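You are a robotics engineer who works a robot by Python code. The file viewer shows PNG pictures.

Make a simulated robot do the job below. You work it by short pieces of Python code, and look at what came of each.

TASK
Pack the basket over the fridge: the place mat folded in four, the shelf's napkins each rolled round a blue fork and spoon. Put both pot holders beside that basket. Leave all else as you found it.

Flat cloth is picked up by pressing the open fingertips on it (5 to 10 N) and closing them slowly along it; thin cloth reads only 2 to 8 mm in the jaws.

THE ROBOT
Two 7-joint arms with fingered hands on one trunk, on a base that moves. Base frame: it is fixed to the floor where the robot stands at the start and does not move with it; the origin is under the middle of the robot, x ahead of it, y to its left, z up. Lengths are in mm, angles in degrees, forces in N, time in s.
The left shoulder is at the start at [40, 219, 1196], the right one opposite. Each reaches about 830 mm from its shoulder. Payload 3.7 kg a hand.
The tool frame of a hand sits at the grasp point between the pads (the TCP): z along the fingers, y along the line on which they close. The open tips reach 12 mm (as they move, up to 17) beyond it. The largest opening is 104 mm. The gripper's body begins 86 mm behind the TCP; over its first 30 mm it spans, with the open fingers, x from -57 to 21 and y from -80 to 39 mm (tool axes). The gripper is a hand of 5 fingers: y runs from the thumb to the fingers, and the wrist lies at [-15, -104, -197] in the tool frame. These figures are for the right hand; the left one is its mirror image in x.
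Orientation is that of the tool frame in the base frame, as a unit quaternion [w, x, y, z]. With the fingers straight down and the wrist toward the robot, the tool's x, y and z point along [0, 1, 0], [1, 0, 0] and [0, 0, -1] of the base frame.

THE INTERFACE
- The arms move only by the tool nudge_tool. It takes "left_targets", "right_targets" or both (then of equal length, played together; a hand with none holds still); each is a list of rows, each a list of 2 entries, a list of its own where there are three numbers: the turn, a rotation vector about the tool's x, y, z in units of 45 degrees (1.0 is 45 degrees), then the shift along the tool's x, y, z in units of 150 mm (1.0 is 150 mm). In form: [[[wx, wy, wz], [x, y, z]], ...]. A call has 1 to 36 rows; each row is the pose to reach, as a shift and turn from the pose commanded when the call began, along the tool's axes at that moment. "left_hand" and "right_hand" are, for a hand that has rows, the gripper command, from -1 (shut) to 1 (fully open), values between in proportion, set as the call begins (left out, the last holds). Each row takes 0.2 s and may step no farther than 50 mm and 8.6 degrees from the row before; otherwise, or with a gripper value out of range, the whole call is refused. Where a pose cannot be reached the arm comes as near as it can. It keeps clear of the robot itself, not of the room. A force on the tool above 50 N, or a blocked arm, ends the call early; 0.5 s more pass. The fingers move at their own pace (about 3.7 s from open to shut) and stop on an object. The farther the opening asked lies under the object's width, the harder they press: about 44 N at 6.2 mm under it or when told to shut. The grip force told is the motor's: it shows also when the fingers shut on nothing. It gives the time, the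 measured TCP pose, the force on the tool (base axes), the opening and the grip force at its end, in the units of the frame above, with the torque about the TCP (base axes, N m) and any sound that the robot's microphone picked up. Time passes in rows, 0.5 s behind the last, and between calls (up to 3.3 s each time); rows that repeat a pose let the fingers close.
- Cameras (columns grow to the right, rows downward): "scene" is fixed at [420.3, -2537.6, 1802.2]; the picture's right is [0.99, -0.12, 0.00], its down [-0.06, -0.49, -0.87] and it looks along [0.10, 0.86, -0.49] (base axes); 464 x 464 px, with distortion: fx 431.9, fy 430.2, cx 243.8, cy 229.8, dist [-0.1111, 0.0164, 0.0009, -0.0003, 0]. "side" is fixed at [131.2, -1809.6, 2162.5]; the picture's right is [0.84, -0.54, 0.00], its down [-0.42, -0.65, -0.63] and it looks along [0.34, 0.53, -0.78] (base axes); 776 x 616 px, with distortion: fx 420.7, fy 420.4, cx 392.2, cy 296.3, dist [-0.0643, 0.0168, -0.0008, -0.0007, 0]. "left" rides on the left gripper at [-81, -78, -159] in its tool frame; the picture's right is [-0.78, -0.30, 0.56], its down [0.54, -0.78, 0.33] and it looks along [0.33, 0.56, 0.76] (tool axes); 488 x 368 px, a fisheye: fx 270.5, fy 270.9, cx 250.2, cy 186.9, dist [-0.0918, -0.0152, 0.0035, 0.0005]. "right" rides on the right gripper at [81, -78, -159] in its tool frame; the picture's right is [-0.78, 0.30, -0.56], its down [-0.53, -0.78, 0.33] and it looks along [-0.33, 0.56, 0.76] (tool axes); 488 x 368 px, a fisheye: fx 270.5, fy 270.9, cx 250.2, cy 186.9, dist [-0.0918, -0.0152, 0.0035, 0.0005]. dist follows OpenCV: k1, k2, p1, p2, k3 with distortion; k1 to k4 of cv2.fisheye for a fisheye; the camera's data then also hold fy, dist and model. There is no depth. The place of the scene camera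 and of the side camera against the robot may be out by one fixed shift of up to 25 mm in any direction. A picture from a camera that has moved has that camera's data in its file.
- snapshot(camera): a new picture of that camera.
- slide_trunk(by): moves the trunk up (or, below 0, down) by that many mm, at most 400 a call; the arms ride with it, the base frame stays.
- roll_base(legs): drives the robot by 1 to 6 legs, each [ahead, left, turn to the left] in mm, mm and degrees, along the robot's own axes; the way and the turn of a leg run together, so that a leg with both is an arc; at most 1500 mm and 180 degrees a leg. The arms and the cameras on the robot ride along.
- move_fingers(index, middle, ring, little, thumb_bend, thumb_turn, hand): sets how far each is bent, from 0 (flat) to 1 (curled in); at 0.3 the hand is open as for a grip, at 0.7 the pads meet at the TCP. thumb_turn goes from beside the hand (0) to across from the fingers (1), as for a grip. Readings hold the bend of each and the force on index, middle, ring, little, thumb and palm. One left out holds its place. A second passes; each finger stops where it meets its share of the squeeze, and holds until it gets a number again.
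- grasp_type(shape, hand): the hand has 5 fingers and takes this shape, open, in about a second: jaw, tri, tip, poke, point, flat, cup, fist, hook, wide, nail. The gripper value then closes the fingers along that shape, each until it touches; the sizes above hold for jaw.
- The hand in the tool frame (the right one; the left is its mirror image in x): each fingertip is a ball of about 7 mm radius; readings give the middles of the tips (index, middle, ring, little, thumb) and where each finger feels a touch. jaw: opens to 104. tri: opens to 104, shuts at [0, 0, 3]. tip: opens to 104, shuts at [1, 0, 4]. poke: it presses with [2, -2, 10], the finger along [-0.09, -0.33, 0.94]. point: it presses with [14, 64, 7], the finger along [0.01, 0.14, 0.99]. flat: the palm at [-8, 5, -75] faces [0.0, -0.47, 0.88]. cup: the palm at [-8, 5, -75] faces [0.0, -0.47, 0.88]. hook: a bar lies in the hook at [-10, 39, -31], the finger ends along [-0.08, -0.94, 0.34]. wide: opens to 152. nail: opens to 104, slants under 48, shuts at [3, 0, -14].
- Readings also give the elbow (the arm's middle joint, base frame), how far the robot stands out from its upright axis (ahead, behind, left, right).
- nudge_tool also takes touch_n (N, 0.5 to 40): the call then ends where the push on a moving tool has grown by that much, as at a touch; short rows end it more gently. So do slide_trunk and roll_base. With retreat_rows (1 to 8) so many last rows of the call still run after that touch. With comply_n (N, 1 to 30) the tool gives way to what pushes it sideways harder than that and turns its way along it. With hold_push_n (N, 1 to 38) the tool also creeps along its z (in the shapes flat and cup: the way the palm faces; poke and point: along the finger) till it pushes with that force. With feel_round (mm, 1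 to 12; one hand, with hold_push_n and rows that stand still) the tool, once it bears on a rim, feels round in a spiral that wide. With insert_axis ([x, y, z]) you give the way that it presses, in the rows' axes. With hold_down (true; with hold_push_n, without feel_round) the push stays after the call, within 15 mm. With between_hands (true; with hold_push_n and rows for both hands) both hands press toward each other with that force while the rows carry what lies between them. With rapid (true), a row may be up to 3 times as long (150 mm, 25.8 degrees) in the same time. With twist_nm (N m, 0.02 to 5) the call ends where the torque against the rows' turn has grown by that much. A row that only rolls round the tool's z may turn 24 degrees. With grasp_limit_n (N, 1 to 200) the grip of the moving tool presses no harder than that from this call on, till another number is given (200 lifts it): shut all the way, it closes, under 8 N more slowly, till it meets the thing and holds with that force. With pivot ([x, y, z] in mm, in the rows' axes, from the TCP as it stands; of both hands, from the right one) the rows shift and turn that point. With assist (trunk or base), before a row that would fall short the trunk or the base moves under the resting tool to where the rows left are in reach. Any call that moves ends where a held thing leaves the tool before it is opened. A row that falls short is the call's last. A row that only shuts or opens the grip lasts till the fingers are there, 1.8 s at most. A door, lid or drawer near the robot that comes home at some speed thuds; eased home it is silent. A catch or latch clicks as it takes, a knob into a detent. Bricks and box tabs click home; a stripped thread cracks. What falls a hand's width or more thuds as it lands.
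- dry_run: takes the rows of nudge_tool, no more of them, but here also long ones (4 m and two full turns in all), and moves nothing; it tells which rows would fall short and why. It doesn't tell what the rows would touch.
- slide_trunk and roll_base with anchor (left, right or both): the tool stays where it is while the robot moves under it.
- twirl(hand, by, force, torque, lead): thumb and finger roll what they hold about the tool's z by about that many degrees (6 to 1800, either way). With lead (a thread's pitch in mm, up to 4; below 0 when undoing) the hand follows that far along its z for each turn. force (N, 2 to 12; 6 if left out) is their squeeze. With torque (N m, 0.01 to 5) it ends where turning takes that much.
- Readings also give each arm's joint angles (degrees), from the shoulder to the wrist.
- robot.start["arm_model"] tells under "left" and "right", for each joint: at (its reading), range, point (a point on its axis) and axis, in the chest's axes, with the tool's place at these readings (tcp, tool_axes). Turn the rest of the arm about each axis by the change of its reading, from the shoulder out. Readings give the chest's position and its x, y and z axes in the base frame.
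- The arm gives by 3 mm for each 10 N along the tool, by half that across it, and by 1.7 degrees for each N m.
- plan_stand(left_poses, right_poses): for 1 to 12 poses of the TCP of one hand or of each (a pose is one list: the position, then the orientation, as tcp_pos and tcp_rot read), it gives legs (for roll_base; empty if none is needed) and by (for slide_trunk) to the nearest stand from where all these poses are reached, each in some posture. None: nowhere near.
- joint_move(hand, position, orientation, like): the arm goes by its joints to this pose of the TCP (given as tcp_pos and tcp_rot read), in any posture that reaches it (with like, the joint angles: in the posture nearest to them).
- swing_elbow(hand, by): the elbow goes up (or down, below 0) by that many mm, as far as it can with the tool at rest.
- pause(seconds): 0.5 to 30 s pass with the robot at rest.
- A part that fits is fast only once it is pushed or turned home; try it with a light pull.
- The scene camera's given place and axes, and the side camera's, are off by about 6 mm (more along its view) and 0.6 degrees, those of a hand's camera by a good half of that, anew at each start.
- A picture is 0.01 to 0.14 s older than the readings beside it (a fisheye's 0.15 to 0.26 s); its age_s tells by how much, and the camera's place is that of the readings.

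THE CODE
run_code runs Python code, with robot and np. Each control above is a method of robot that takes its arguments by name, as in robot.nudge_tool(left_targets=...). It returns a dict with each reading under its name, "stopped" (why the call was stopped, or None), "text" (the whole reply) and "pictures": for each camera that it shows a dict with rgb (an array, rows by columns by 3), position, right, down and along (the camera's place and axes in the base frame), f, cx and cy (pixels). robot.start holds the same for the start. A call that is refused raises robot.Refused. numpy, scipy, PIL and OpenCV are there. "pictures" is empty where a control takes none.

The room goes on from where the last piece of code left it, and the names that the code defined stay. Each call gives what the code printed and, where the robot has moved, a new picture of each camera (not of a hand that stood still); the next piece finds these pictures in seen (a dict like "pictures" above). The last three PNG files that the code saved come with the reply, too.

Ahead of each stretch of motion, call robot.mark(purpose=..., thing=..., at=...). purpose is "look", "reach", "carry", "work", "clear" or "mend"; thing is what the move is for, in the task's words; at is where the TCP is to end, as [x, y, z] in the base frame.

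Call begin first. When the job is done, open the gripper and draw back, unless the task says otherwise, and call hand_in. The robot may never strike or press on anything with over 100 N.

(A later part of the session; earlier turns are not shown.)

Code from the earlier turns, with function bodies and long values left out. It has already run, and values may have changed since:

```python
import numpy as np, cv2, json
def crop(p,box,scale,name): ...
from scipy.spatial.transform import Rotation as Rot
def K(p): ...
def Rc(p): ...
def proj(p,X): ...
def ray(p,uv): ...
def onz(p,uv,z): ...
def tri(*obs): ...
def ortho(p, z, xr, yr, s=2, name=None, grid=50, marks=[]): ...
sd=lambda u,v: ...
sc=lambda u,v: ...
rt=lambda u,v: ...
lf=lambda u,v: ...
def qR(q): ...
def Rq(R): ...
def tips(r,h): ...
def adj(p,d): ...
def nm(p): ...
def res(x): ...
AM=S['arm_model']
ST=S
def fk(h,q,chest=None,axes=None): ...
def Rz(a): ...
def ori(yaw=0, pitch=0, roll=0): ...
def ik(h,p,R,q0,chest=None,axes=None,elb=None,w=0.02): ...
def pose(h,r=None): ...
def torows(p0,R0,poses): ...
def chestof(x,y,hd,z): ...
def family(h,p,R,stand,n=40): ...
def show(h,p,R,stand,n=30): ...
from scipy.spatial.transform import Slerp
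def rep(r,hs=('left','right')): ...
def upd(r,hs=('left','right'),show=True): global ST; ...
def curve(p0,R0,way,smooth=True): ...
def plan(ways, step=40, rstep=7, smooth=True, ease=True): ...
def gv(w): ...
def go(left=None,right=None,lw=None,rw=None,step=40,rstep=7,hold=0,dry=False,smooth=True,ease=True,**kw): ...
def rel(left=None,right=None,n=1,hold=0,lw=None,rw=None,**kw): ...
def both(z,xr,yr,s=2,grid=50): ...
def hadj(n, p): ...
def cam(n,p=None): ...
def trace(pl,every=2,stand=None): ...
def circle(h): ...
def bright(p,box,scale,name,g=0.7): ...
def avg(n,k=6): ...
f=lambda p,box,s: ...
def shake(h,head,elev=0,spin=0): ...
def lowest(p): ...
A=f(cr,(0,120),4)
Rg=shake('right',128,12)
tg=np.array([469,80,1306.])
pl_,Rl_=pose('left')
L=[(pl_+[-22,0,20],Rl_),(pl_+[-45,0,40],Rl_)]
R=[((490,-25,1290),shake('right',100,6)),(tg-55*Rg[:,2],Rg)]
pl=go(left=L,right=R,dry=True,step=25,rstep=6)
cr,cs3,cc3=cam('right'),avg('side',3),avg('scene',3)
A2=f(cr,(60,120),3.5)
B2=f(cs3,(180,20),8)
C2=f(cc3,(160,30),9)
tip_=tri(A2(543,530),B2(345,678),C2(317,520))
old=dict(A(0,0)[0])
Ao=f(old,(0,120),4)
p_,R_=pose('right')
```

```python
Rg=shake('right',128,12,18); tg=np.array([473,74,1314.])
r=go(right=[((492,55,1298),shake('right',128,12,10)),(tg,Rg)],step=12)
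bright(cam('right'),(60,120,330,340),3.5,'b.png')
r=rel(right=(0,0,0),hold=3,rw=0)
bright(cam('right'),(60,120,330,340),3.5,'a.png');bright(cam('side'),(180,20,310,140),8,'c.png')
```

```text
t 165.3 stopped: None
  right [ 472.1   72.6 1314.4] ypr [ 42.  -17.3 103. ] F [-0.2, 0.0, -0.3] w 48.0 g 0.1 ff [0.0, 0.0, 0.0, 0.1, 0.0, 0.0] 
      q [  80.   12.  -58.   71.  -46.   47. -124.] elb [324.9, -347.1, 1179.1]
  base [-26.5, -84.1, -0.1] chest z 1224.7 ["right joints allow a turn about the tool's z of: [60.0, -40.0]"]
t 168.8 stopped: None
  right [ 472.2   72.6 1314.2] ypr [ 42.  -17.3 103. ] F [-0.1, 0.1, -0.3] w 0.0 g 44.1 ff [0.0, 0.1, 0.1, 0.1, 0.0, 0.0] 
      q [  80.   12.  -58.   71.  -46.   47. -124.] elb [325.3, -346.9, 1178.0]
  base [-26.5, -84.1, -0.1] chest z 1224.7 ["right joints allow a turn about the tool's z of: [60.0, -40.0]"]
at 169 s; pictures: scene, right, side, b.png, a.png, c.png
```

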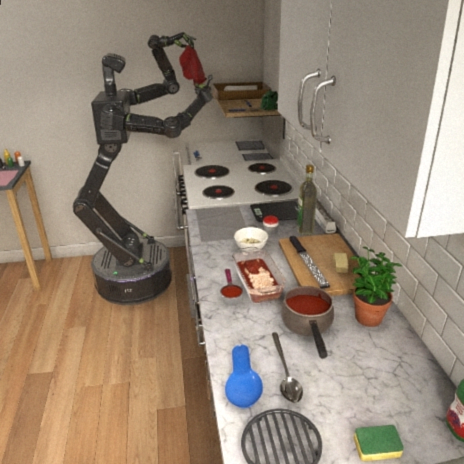

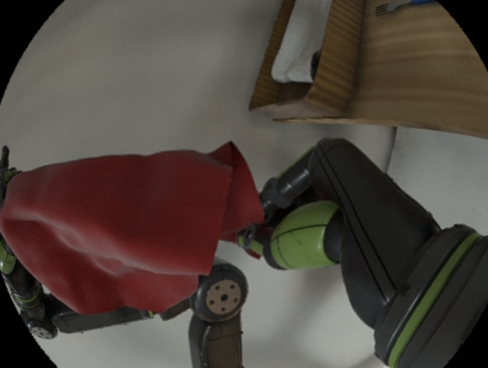

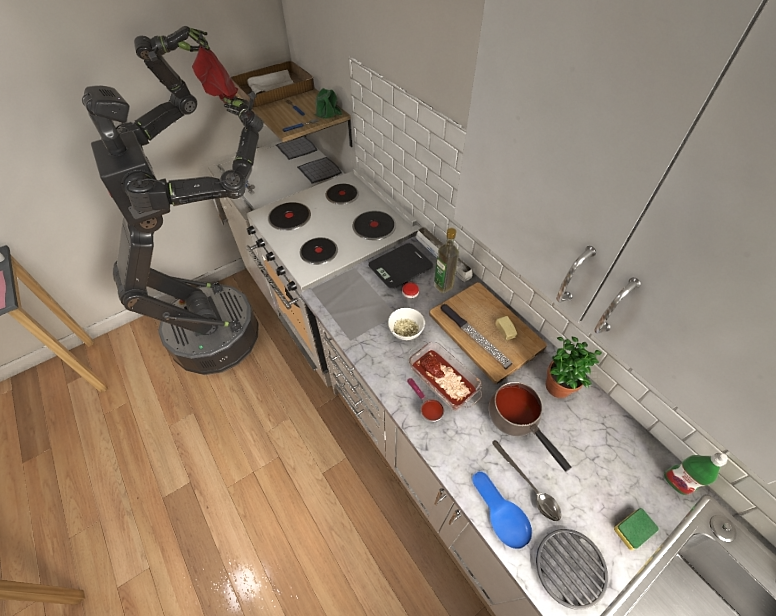

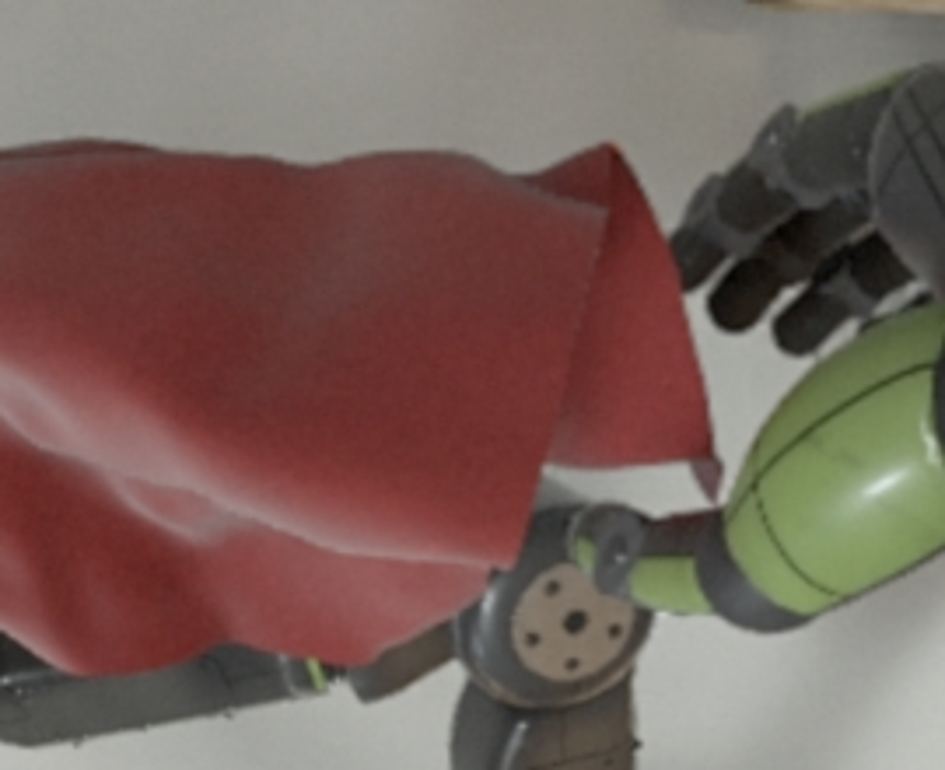

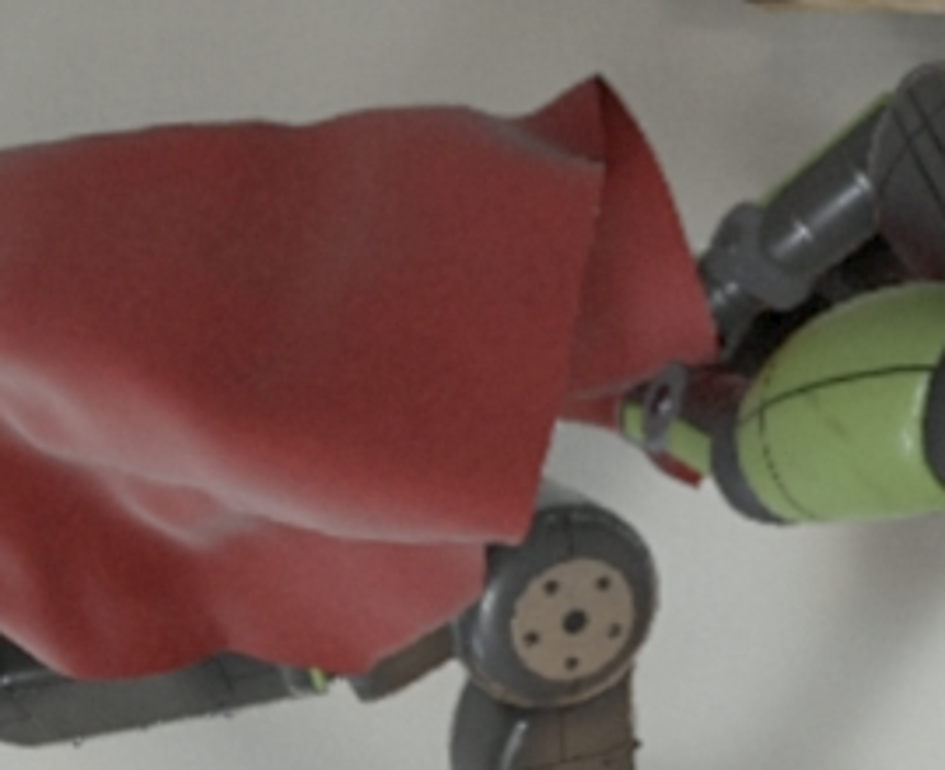

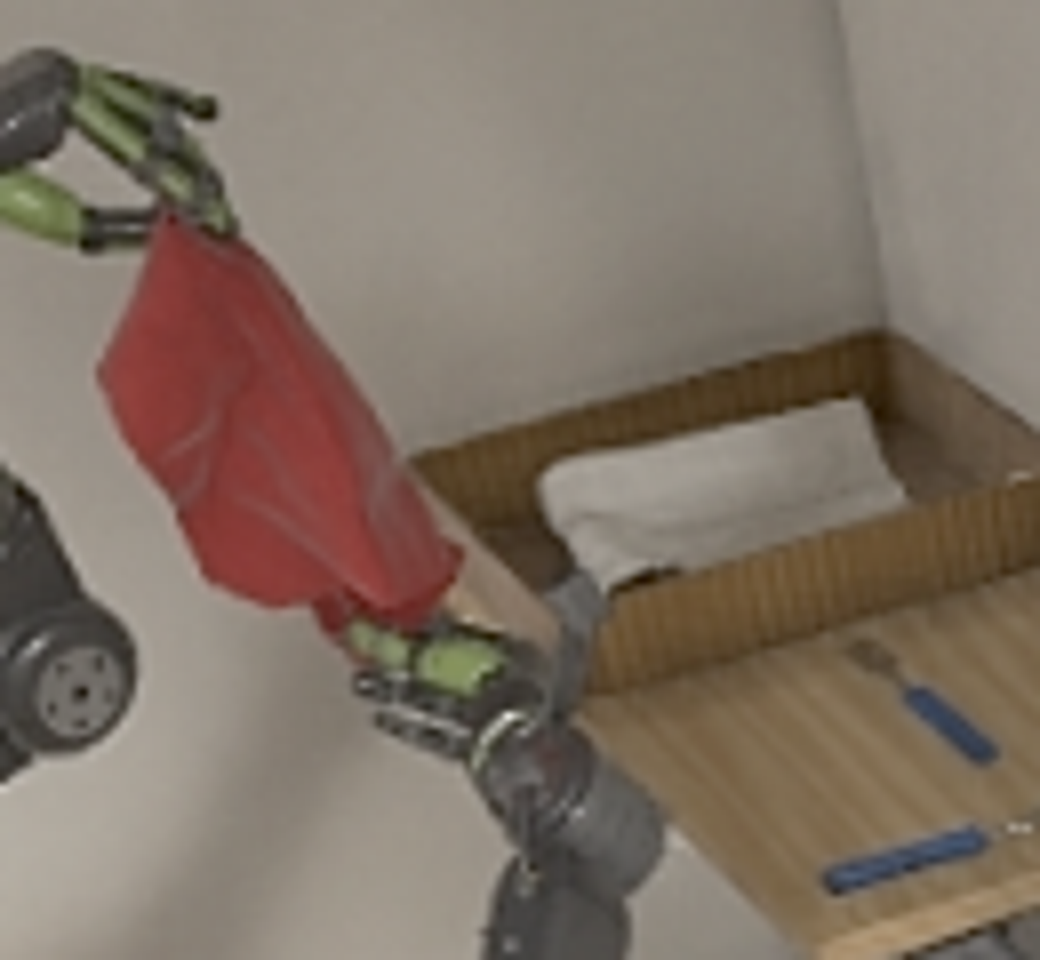

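```python
def sl(Ra,Rb,s): return Slerp([0,1],Rot.from_matrix([Ra,Rb]))(s).as_matrix()
pr,Rr=pose('right'); Re=ori(35,50)
L=[((462,130,1490),ori(-14,54)),((470,165,1420),ori(-15,52))]
R=[((475,20,1345),sl(Rr,Re,.5)),((475,-25,1395),Re)]
pl=go(left=L,right=R,dry=True,step=25); trace(pl,3)
print([round(np.linalg.norm(a[0]-b[0])) for a,b in zip(pl['left'],pl['right'])])
```

```text
19 rows: every row is in reach
l [ 458.   75. 1527.] [  98.   16.  -15.  105.   30. -102.   22.] 0.0 E [ 316.  223. 1284.] W [ 244.  137. 1555.]
l [ 459.   97. 1517.] [  95.   19.  -12.  107.   32. -101.   20.] 0.0 E [ 314.  238. 1271.] W [ 246.  161. 1546.]
l [ 460.  116. 1503.] [  92.   21.   -9.  108.   35. -101.   18.] 0.0 E [ 312.  250. 1255.] W [ 249.  183. 1534.]
l [ 462.  132. 1487.] [  89.   23.   -6.  110.   37. -100.   17.] 0.0 E [ 309.  261. 1238.] W [ 252.  201. 1519.]
l [ 465.  146. 1467.] [  85.   25.   -4.  112.   39. -100.   15.] 0.0 E [ 305.  270. 1218.] W [ 255.  215. 1502.]
l [ 467.  158. 1443.] [ 80.  26.  -1. 115.  41. -99.  14.] 0.0 E [ 300.  278. 1194.] W [ 258.  228. 1480.]
l [ 470.  165. 1420.] [ 75.  27.   1. 117.  42. -98.  13.] 0.0 E [ 294.  283. 1171.] W [ 262.  236. 1459.]
r [ 472.   69. 1315.] [  81.   12.  -58.   71.  -48.   47. -125.] 0.0 E [ 326. -350. 1184.] W [ 509. -150. 1298.]
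r [ 474.   51. 1324.] [  88.   18.  -62.   77.  -58.   45. -126.] 0.0 E [ 323. -380. 1223.] W [ 487. -171. 1347.]
r [ 475.   34. 1335.] [  96.   23.  -67.   83.  -69.   43. -124.] 0.0 E [ 312. -406. 1264.] W [ 454. -182. 1390.]
r [ 475.   17. 1347.] [ 104.   27.  -73.   90.  -84.   41. -119.] 0.0 E [ 296. -426. 1302.] W [ 413. -184. 1422.]
r [ 475.    2. 1362.] [ 111.   29.  -77.   98. -102.   42. -113.] 0.0 E [ 280. -438. 1333.] W [ 371. -180. 1440.]
r [ 475.  -13. 1379.] [ 116.   30.  -79.  104. -120.   47. -110.] 0.0 E [ 269. -442. 1353.] W [ 332. -171. 1446.]
r [ 475.  -25. 1395.] [ 119.   30.  -81.  109. -133.   52. -109.] 0.0 E [ 262. -443. 1365.] W [ 305. -162. 1442.]
[212, 207, 203, 199, 195, 191, 188, 185, 183, 182, 180, 179, 179, 179, 180, 182, 185, 189, 192]
at 172 s; pictures: scene, side
```

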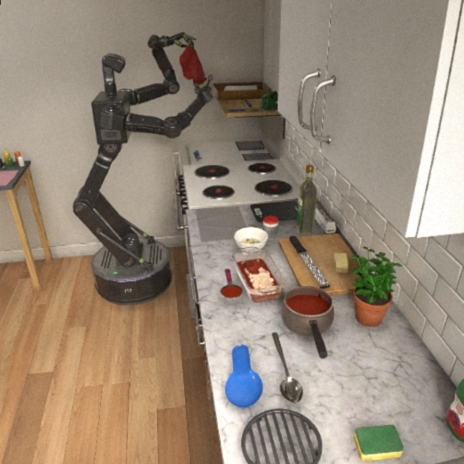

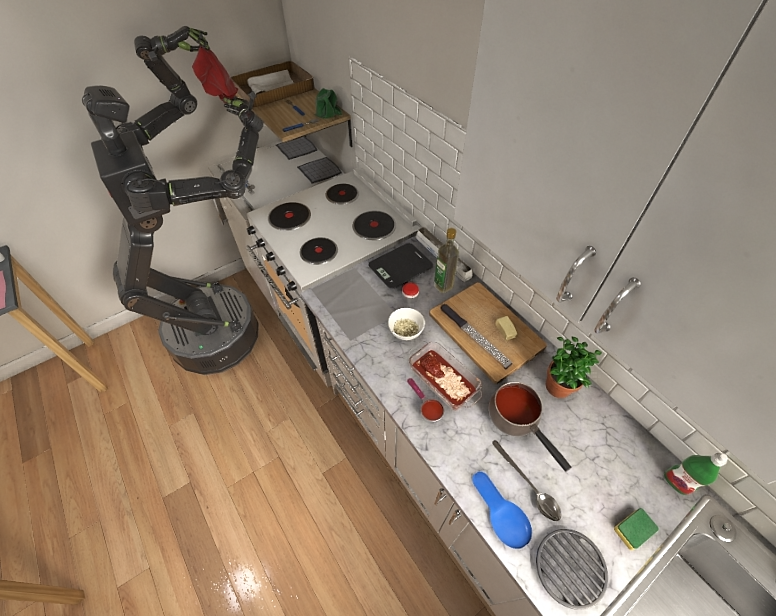

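```python
robot.mark(purpose='work',thing='red napkin',at=[475,-25,1395])
r=go(left=L,right=R,step=25)
bright(cam('side'),(160,20,300,150),7,'c.png');bright(cam('scene'),(150,30,260,140),8,'b.png')
```

```text
t 176.8 stopped: None
  left [ 469.9  164.5 1420.2] ypr [-15.4  52.    0.4] F [-0.5, -0.3, 0.1] w 0.0 g 43.8 ff [0.0, 0.1, 0.1, 0.1, 0.0, 0.1] 
      q [ 75.  27.   1. 117.  42. -98.  14.] elb [291.0, 284.9, 1173.1]
  right [ 474.9  -24.7 1395.8] ypr [35.  49.8  0.2] F [-0.2, 0.2, -0.5] w 0.0 g 43.8 ff [0.1, 0.1, 0.0, 0.0, 0.1, 0.0] 
      q [ 122.   31.  -84.  109. -132.   50. -107.] elb [253.0, -445.0, 1376.9]
  base [-26.5, -84.1, -0.1] chest z 1225.5 ["left joints allow a turn about the tool's z of: [190.0, -40.0]", "right joints allow a turn about the tool's z of: [320.0, -30.0]"]
at 177 s; pictures: scene, right, left, side, c.png, b.png
```

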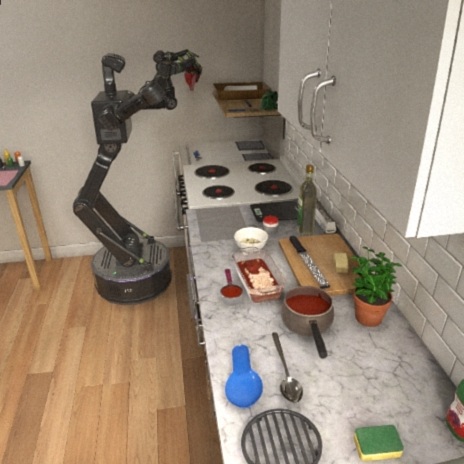

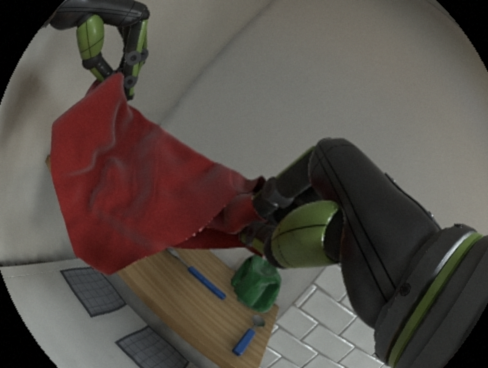

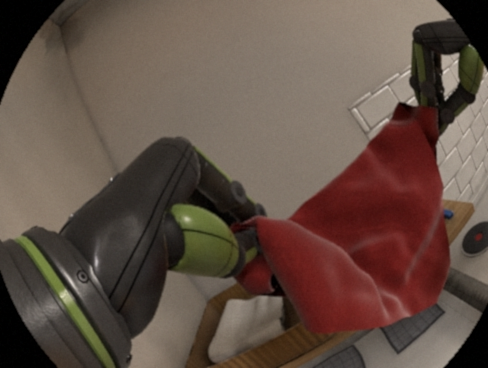

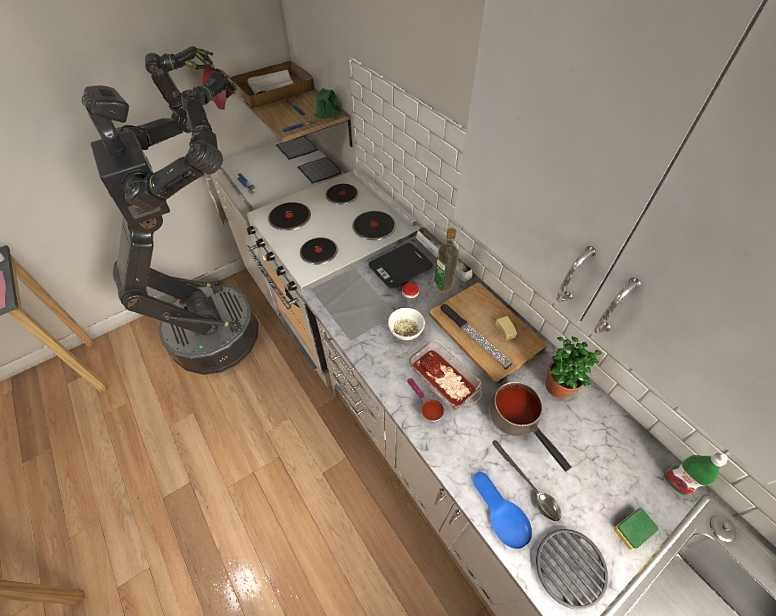

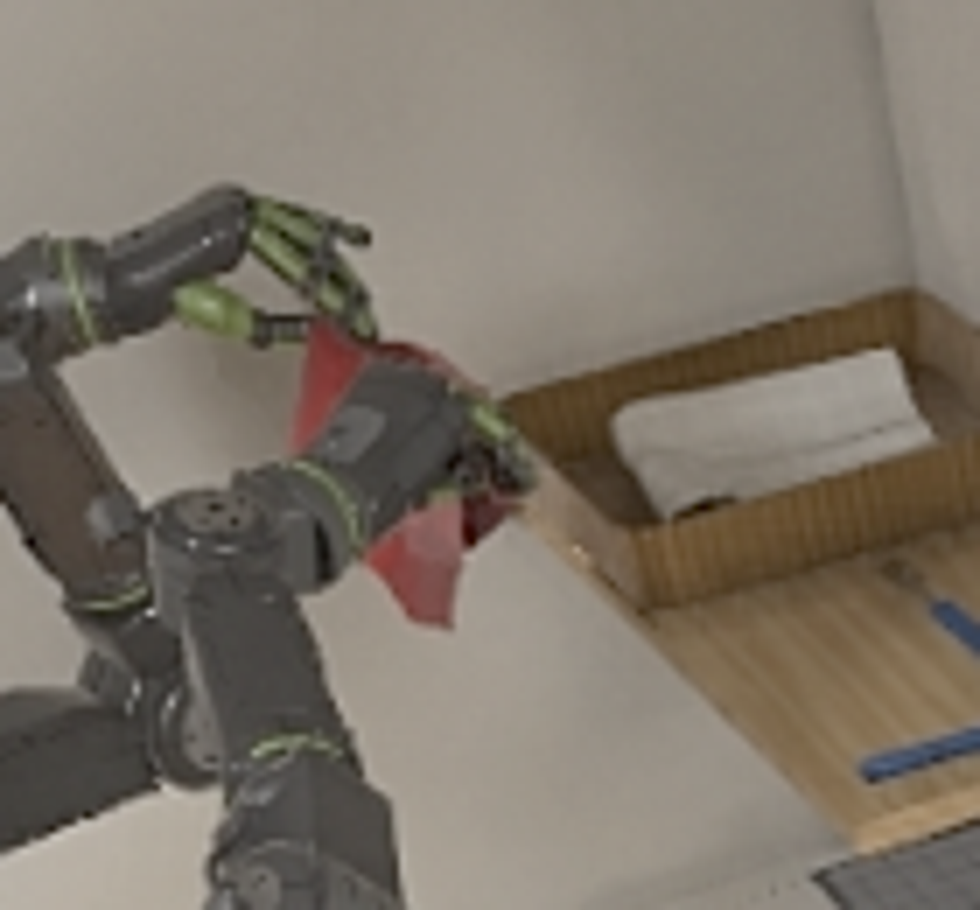

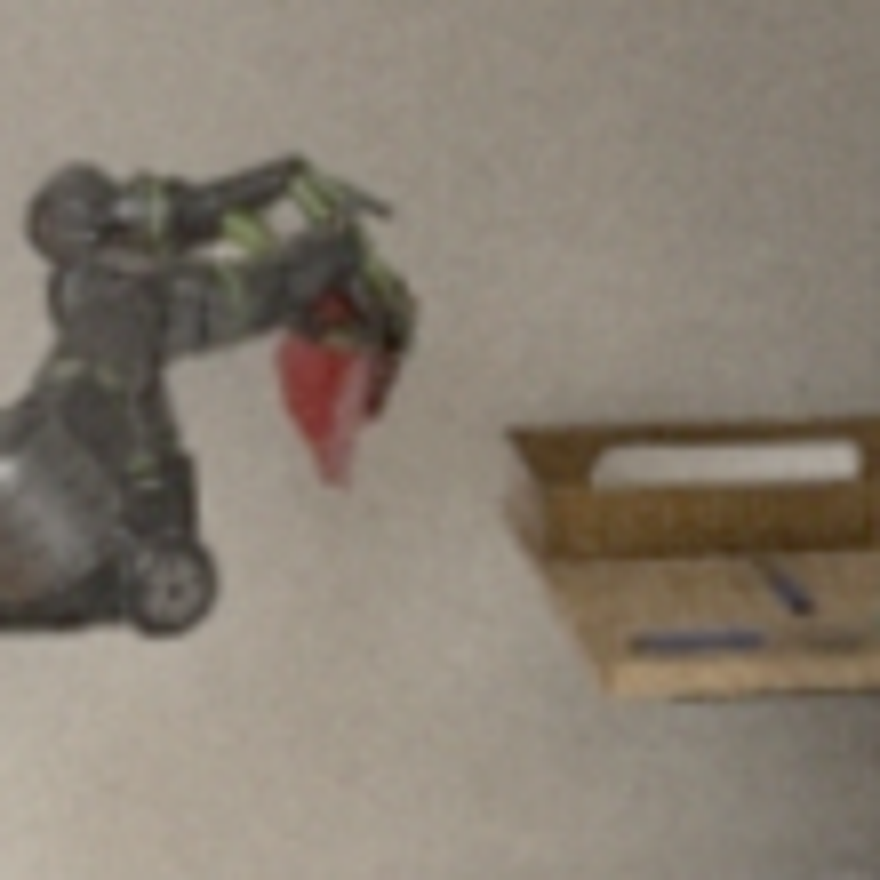

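```python
robot.mark(purpose='clear',thing='red napkin',at=[470,200,1390])
r=go(left=[((465,178,1425),ori(-15,45)),((470,205,1400),ori(-18,45))],step=8,lw=60,ease=False)
r=upd(robot.pause(seconds=2),show=False)
cl4,cs4,cc4,cr4=cam('left'),avg('side',3),avg('scene',3),cam('right')
bright(cs4,(160,50,300,190),7,'c.png');bright(cc4,(140,50,260,170),8,'b.png');bright(cl4,(200,0,488,368),2.7,'a.png')
```

```text
t 179.6 stopped: None
  left [ 470.1  205.  1399.7] ypr [-17.4  45.1  -0.4] F [-0.3, -0.1, 0.3] w 59.2 g 0.0 ff [0.0, 0.0, 0.0, 0.1, 0.0, 0.0] 
      q [ 74.  34.   3. 111.  53. -98.  10.] elb [270.0, 319.0, 1175.0]
  base [-26.5, -84.1, -0.1] chest z 1225.4 ["left joints allow a turn about the tool's z of: [180.0, -170.0]"]
at 182 s; pictures: scene, left, side, c.png, b.png, a.png
```

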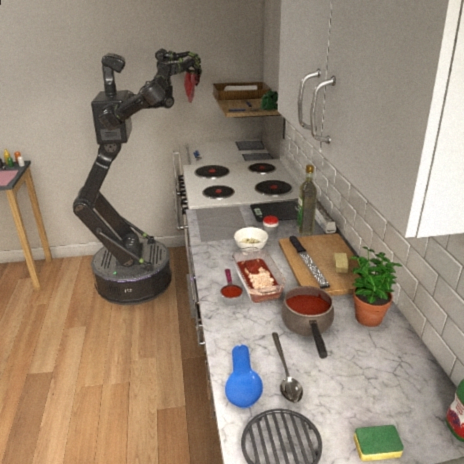

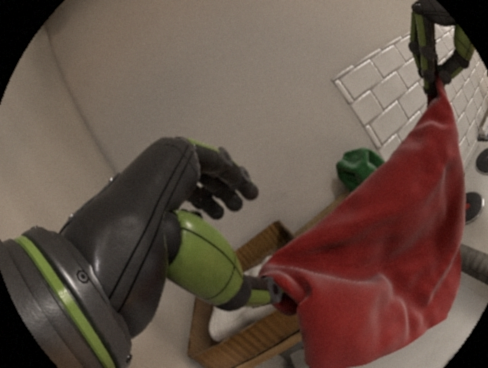

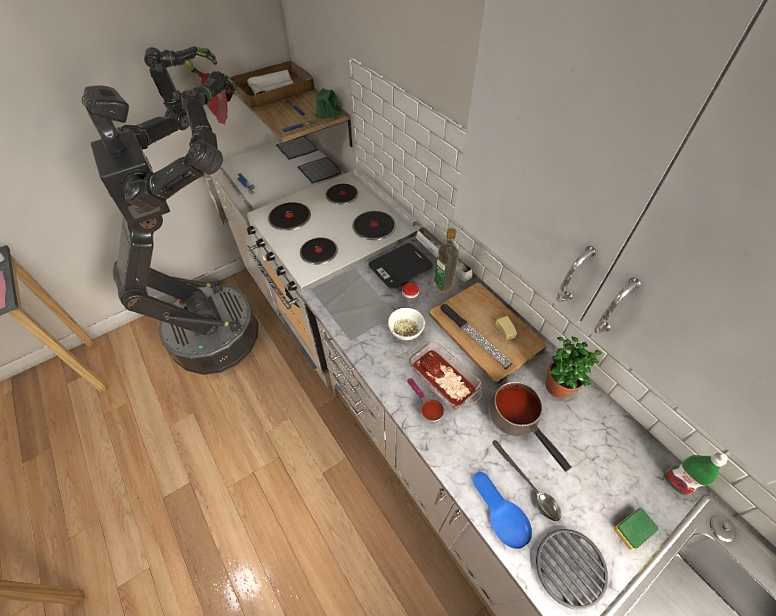

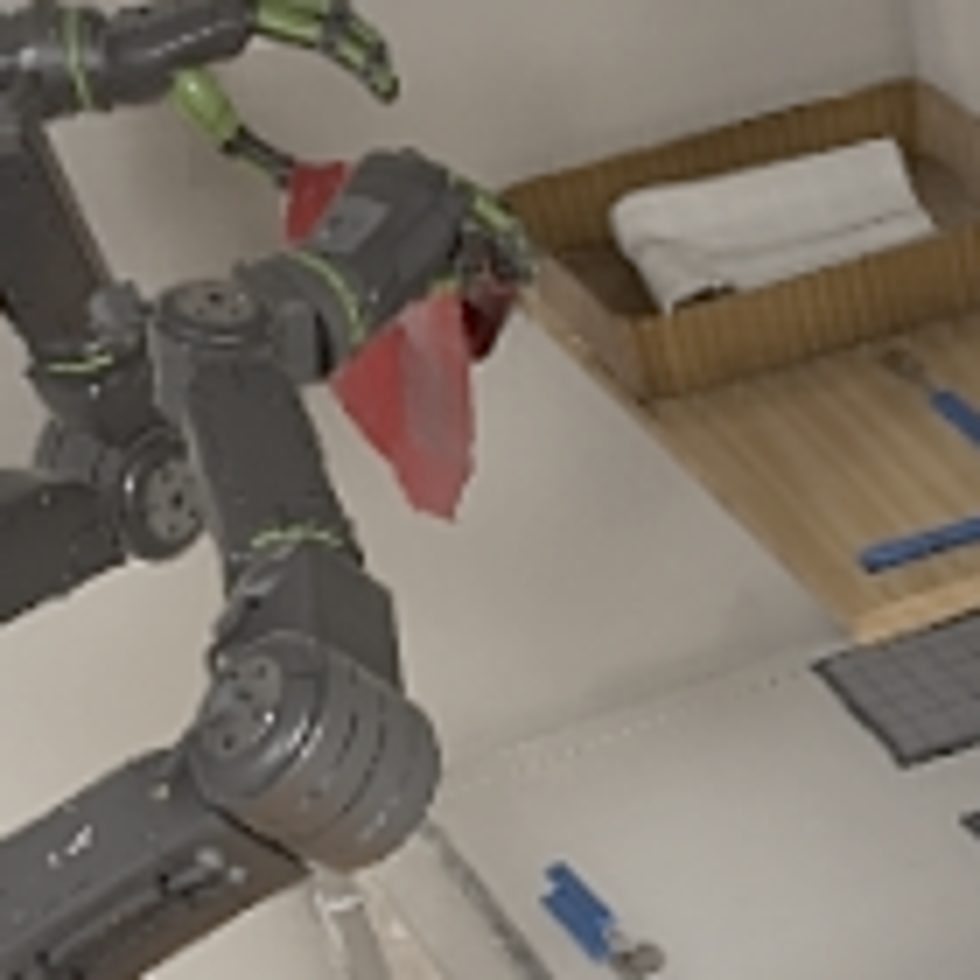

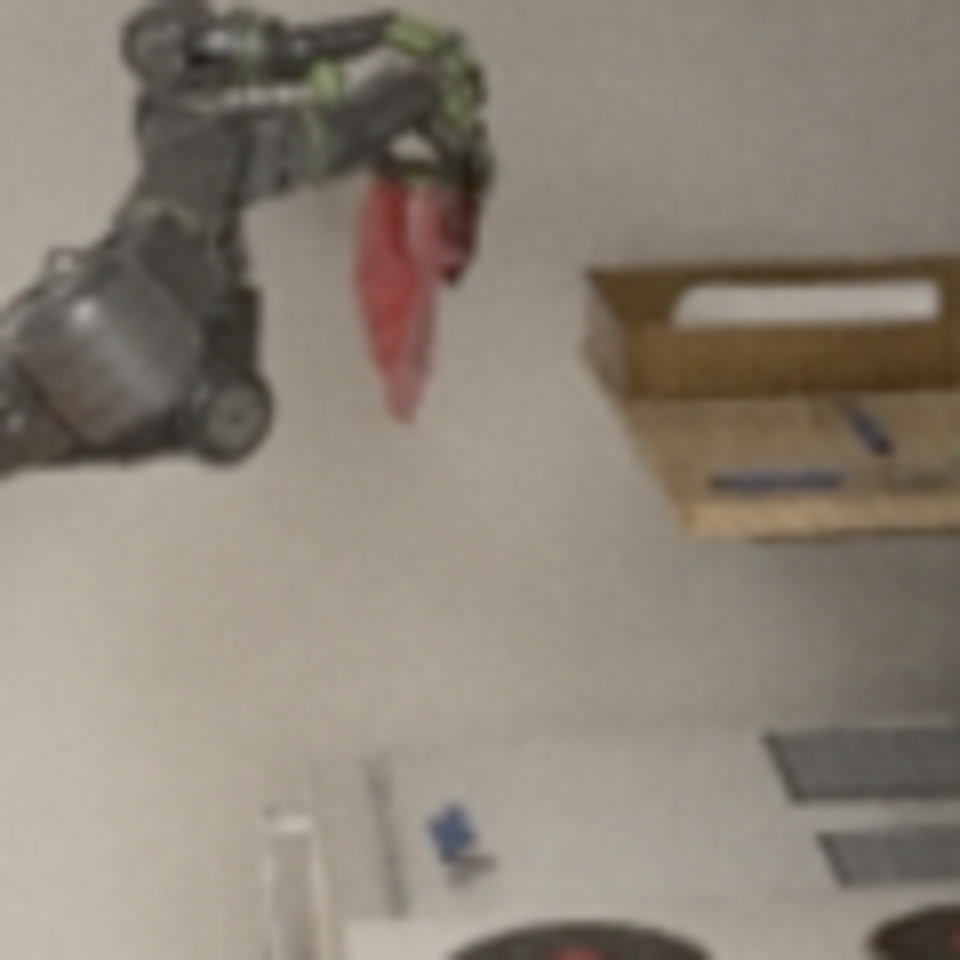

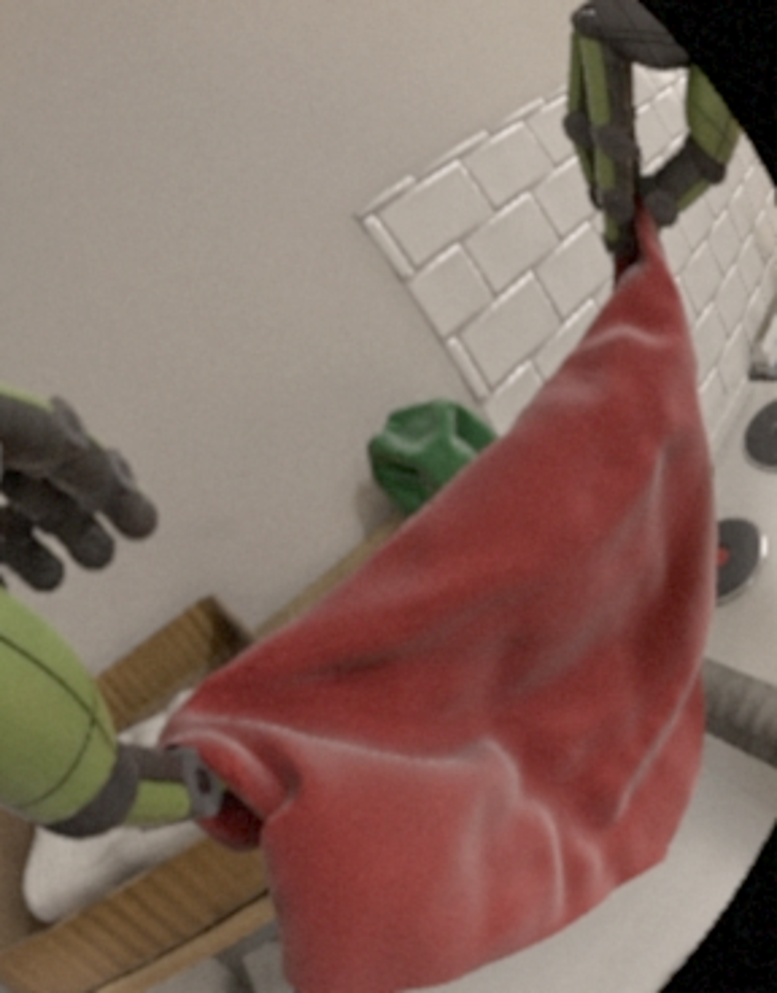

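```python
r=go(left=[((435,210,1375),ori(-15,40)),((425,205,1320),ori(-15,45))],step=15)
r=upd(robot.pause(seconds=2),show=False)
cl4,cs4,cc4,cr4=cam('left'),avg('side',3),avg('scene',3),cam('right')
bright(cs4,(160,50,300,190),7,'c.png');bright(cc4,(140,50,260,170),8,'b.png');bright(cl4,(200,0,488,368),2.7,'a.png')
```

```text
t 182.9 stopped: stopped in row 5 (left hand): the arm was blocked (forearm on something outside); the commanded pose is now the measured one
  left [ 440.6  208.8 1383.5] ypr [-16.3  41.6   0.4] F [-0.1, -0.1, 0.4] w 59.2 g 0.1 ff [0.0, 0.0, 0.1, 0.1, 0.1, 0.0] 
      q [  74.   42.    0.  116.   59. -100.   17.] elb [244.1, 352.9, 1179.1]
  base [-26.5, -84.1, -0.1] chest z 1224.8 ["left joints allow a turn about the tool's z of: [180.0, -150.0]", 'the left forearm leant on something, up to 18 N', 'stops so far: 1', 'stopped in row 5 (left hand): the arm was blocked (forearm on something outside); the commanded pose is now the measured one']
at 185 s; pictures: scene, left, side, c.png, b.png, a.png
```

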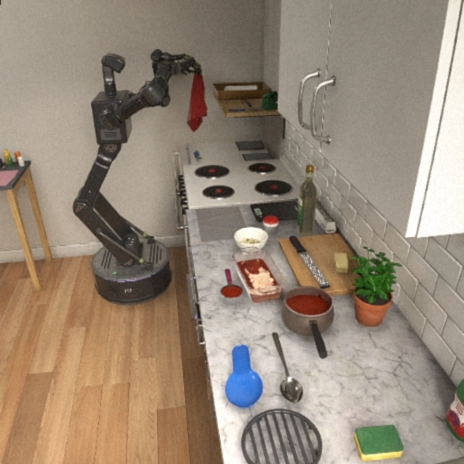

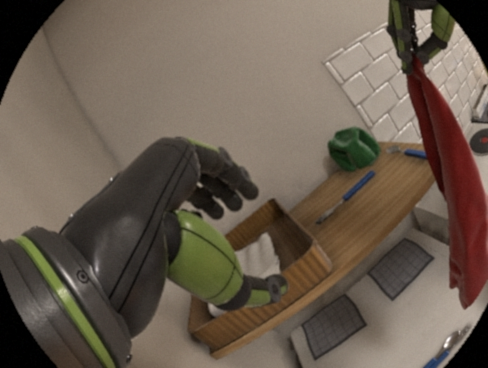

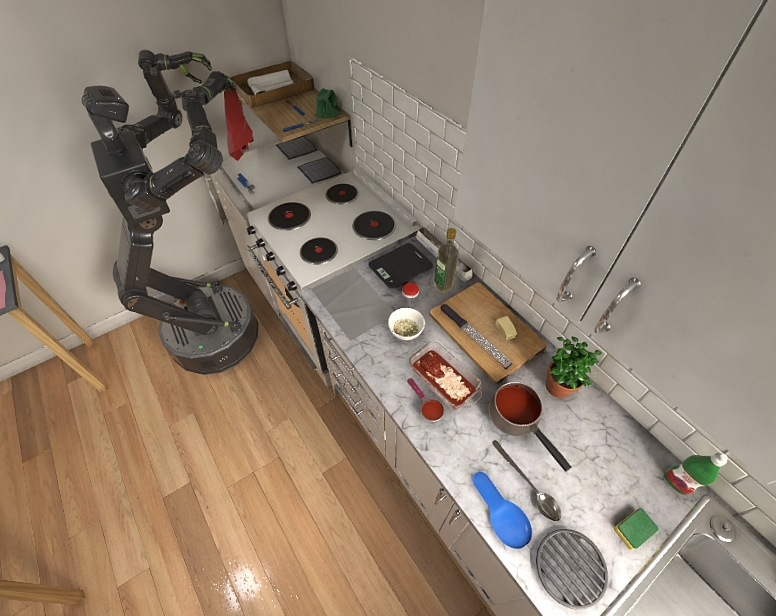

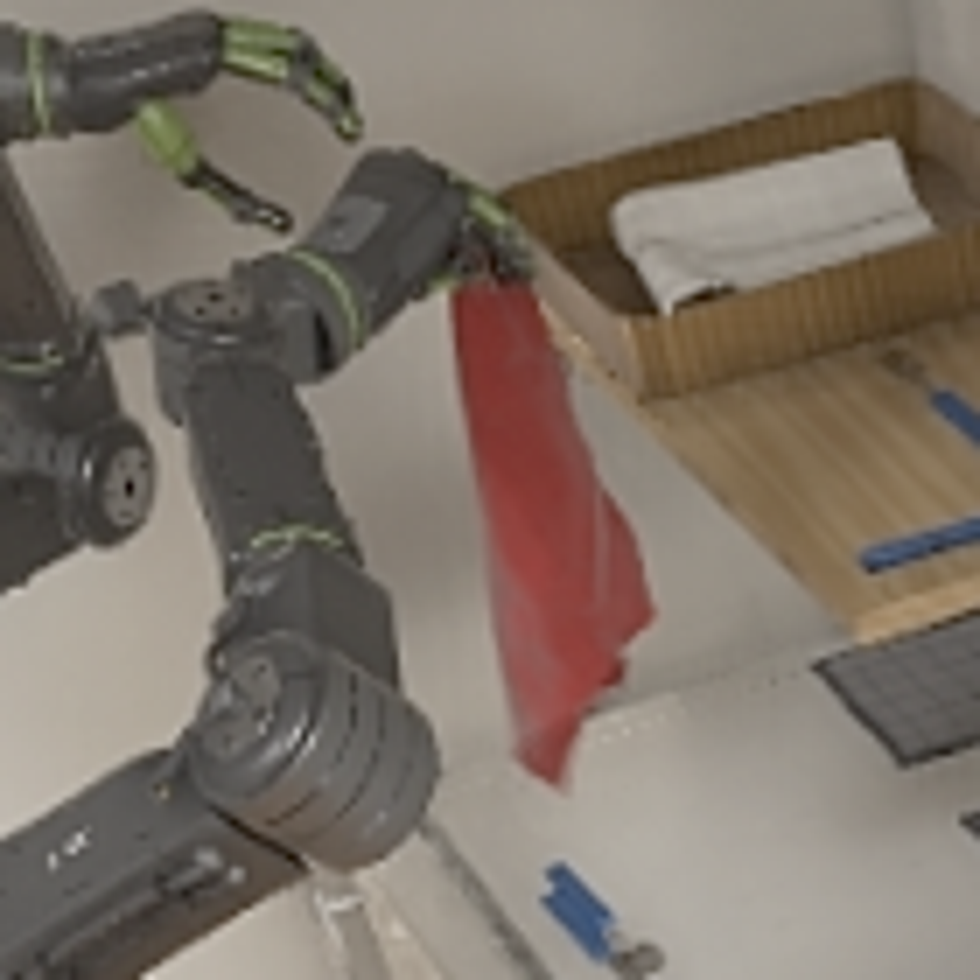

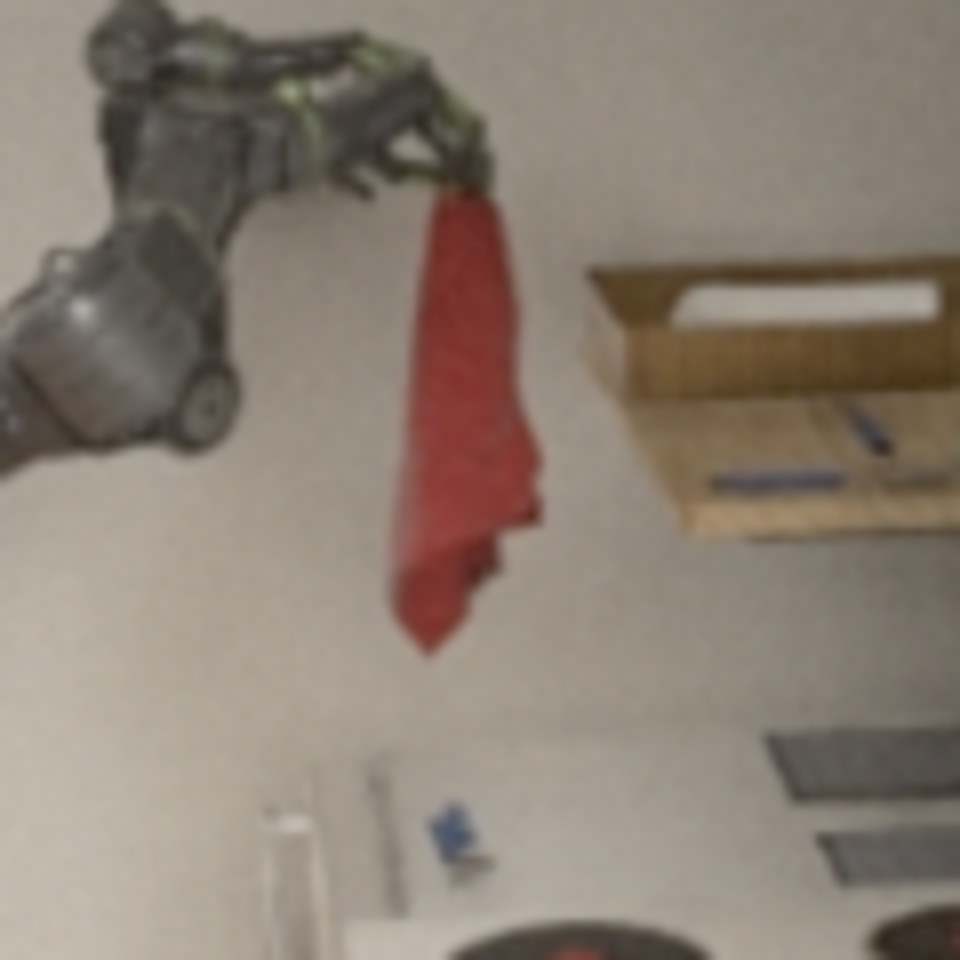

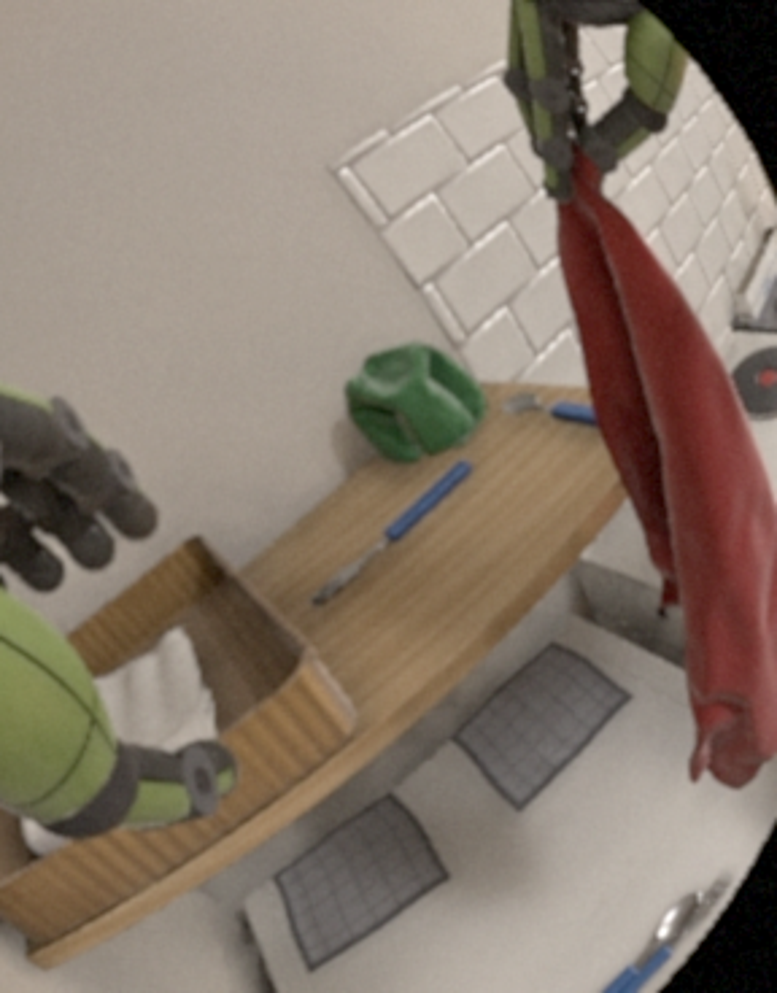

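```python
robot.mark(purpose='mend',thing='red napkin',at=[441,134,1384])
r=upd(robot.roll_base(legs=[[0,-75,0]]))
def elbow_worst(pl):
    # predicted left elbow y, letting the arm swing it out whenever the wrist bend passes 88 degrees
    q=np.array(ST['left_joint angles']); ys=[]; rg=np.array(AM['left']['range'])
    for p,R_ in pl['left']:
        q,e,pts=ik('left',p,R_,q)
        if abs(q[5])>88:
            q2=q.copy(); q2[5]=np.sign(q[5])*max(88,abs(q[5])-4); q,e,pts=ik('left',p,R_,q2)
        ys.append(pts[3][1]-0.05*(pts[3][0]-245))
    return max(ys)
_go=go
def go(left=None,right=None,lim=335,**kw):
    if left is not None and not kw.get('dry'):
        ways={h:w for h,w in(('left',left),('right',right)) if w is not None}
        y=elbow_worst(plan(ways,kw.get('step',40),kw.get('rstep',7)))
        if y>lim: raise Exception('left elbow may reach y=%d'%y)
    return _go(left=left,right=right,**kw)
r=upd(robot.pause(seconds=2),show=False)
cl4,cs4,cc4,cr4=cam('left'),avg('side',3),avg('scene',3),cam('right')
bright(cs4,(190,80,290,180),10,'c.png');bright(cc4,(160,65,230,145),12,'b.png');bright(cl4,(370,40,488,330),3.5,'a.png')
```

```text
t 187.0 stopped: None
  left [ 440.7  129.  1384.5] ypr [-16.5  41.6   0.7] F [-0.1, 0.3, 0.2] w 59.2 g 0.1 ff [0.1, 0.1, 0.0, 0.0, 0.1, 0.0] 
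      q [  74.   42.    0.  116.   59. -100.   17.] elb [245.0, 278.0, 1179.1]
  right [ 474.7 -103.9 1396.5] ypr [35.2 50.3 -0.1] F [-0.3, -0.7, -0.5] w 0.0 g 44.3 ff [0.1, 0.0, 0.0, 0.0, 0.0, 0.1] 
      q [ 122.   31.  -83.  109. -133.   50. -107.] elb [252.0, -520.1, 1375.9]
  base [-30.6, -156.1, 0.1] chest z 1224.8 ['stops so far: 1']
at 189 s; pictures: scene, right, left, side, c.png, b.png, a.png
```

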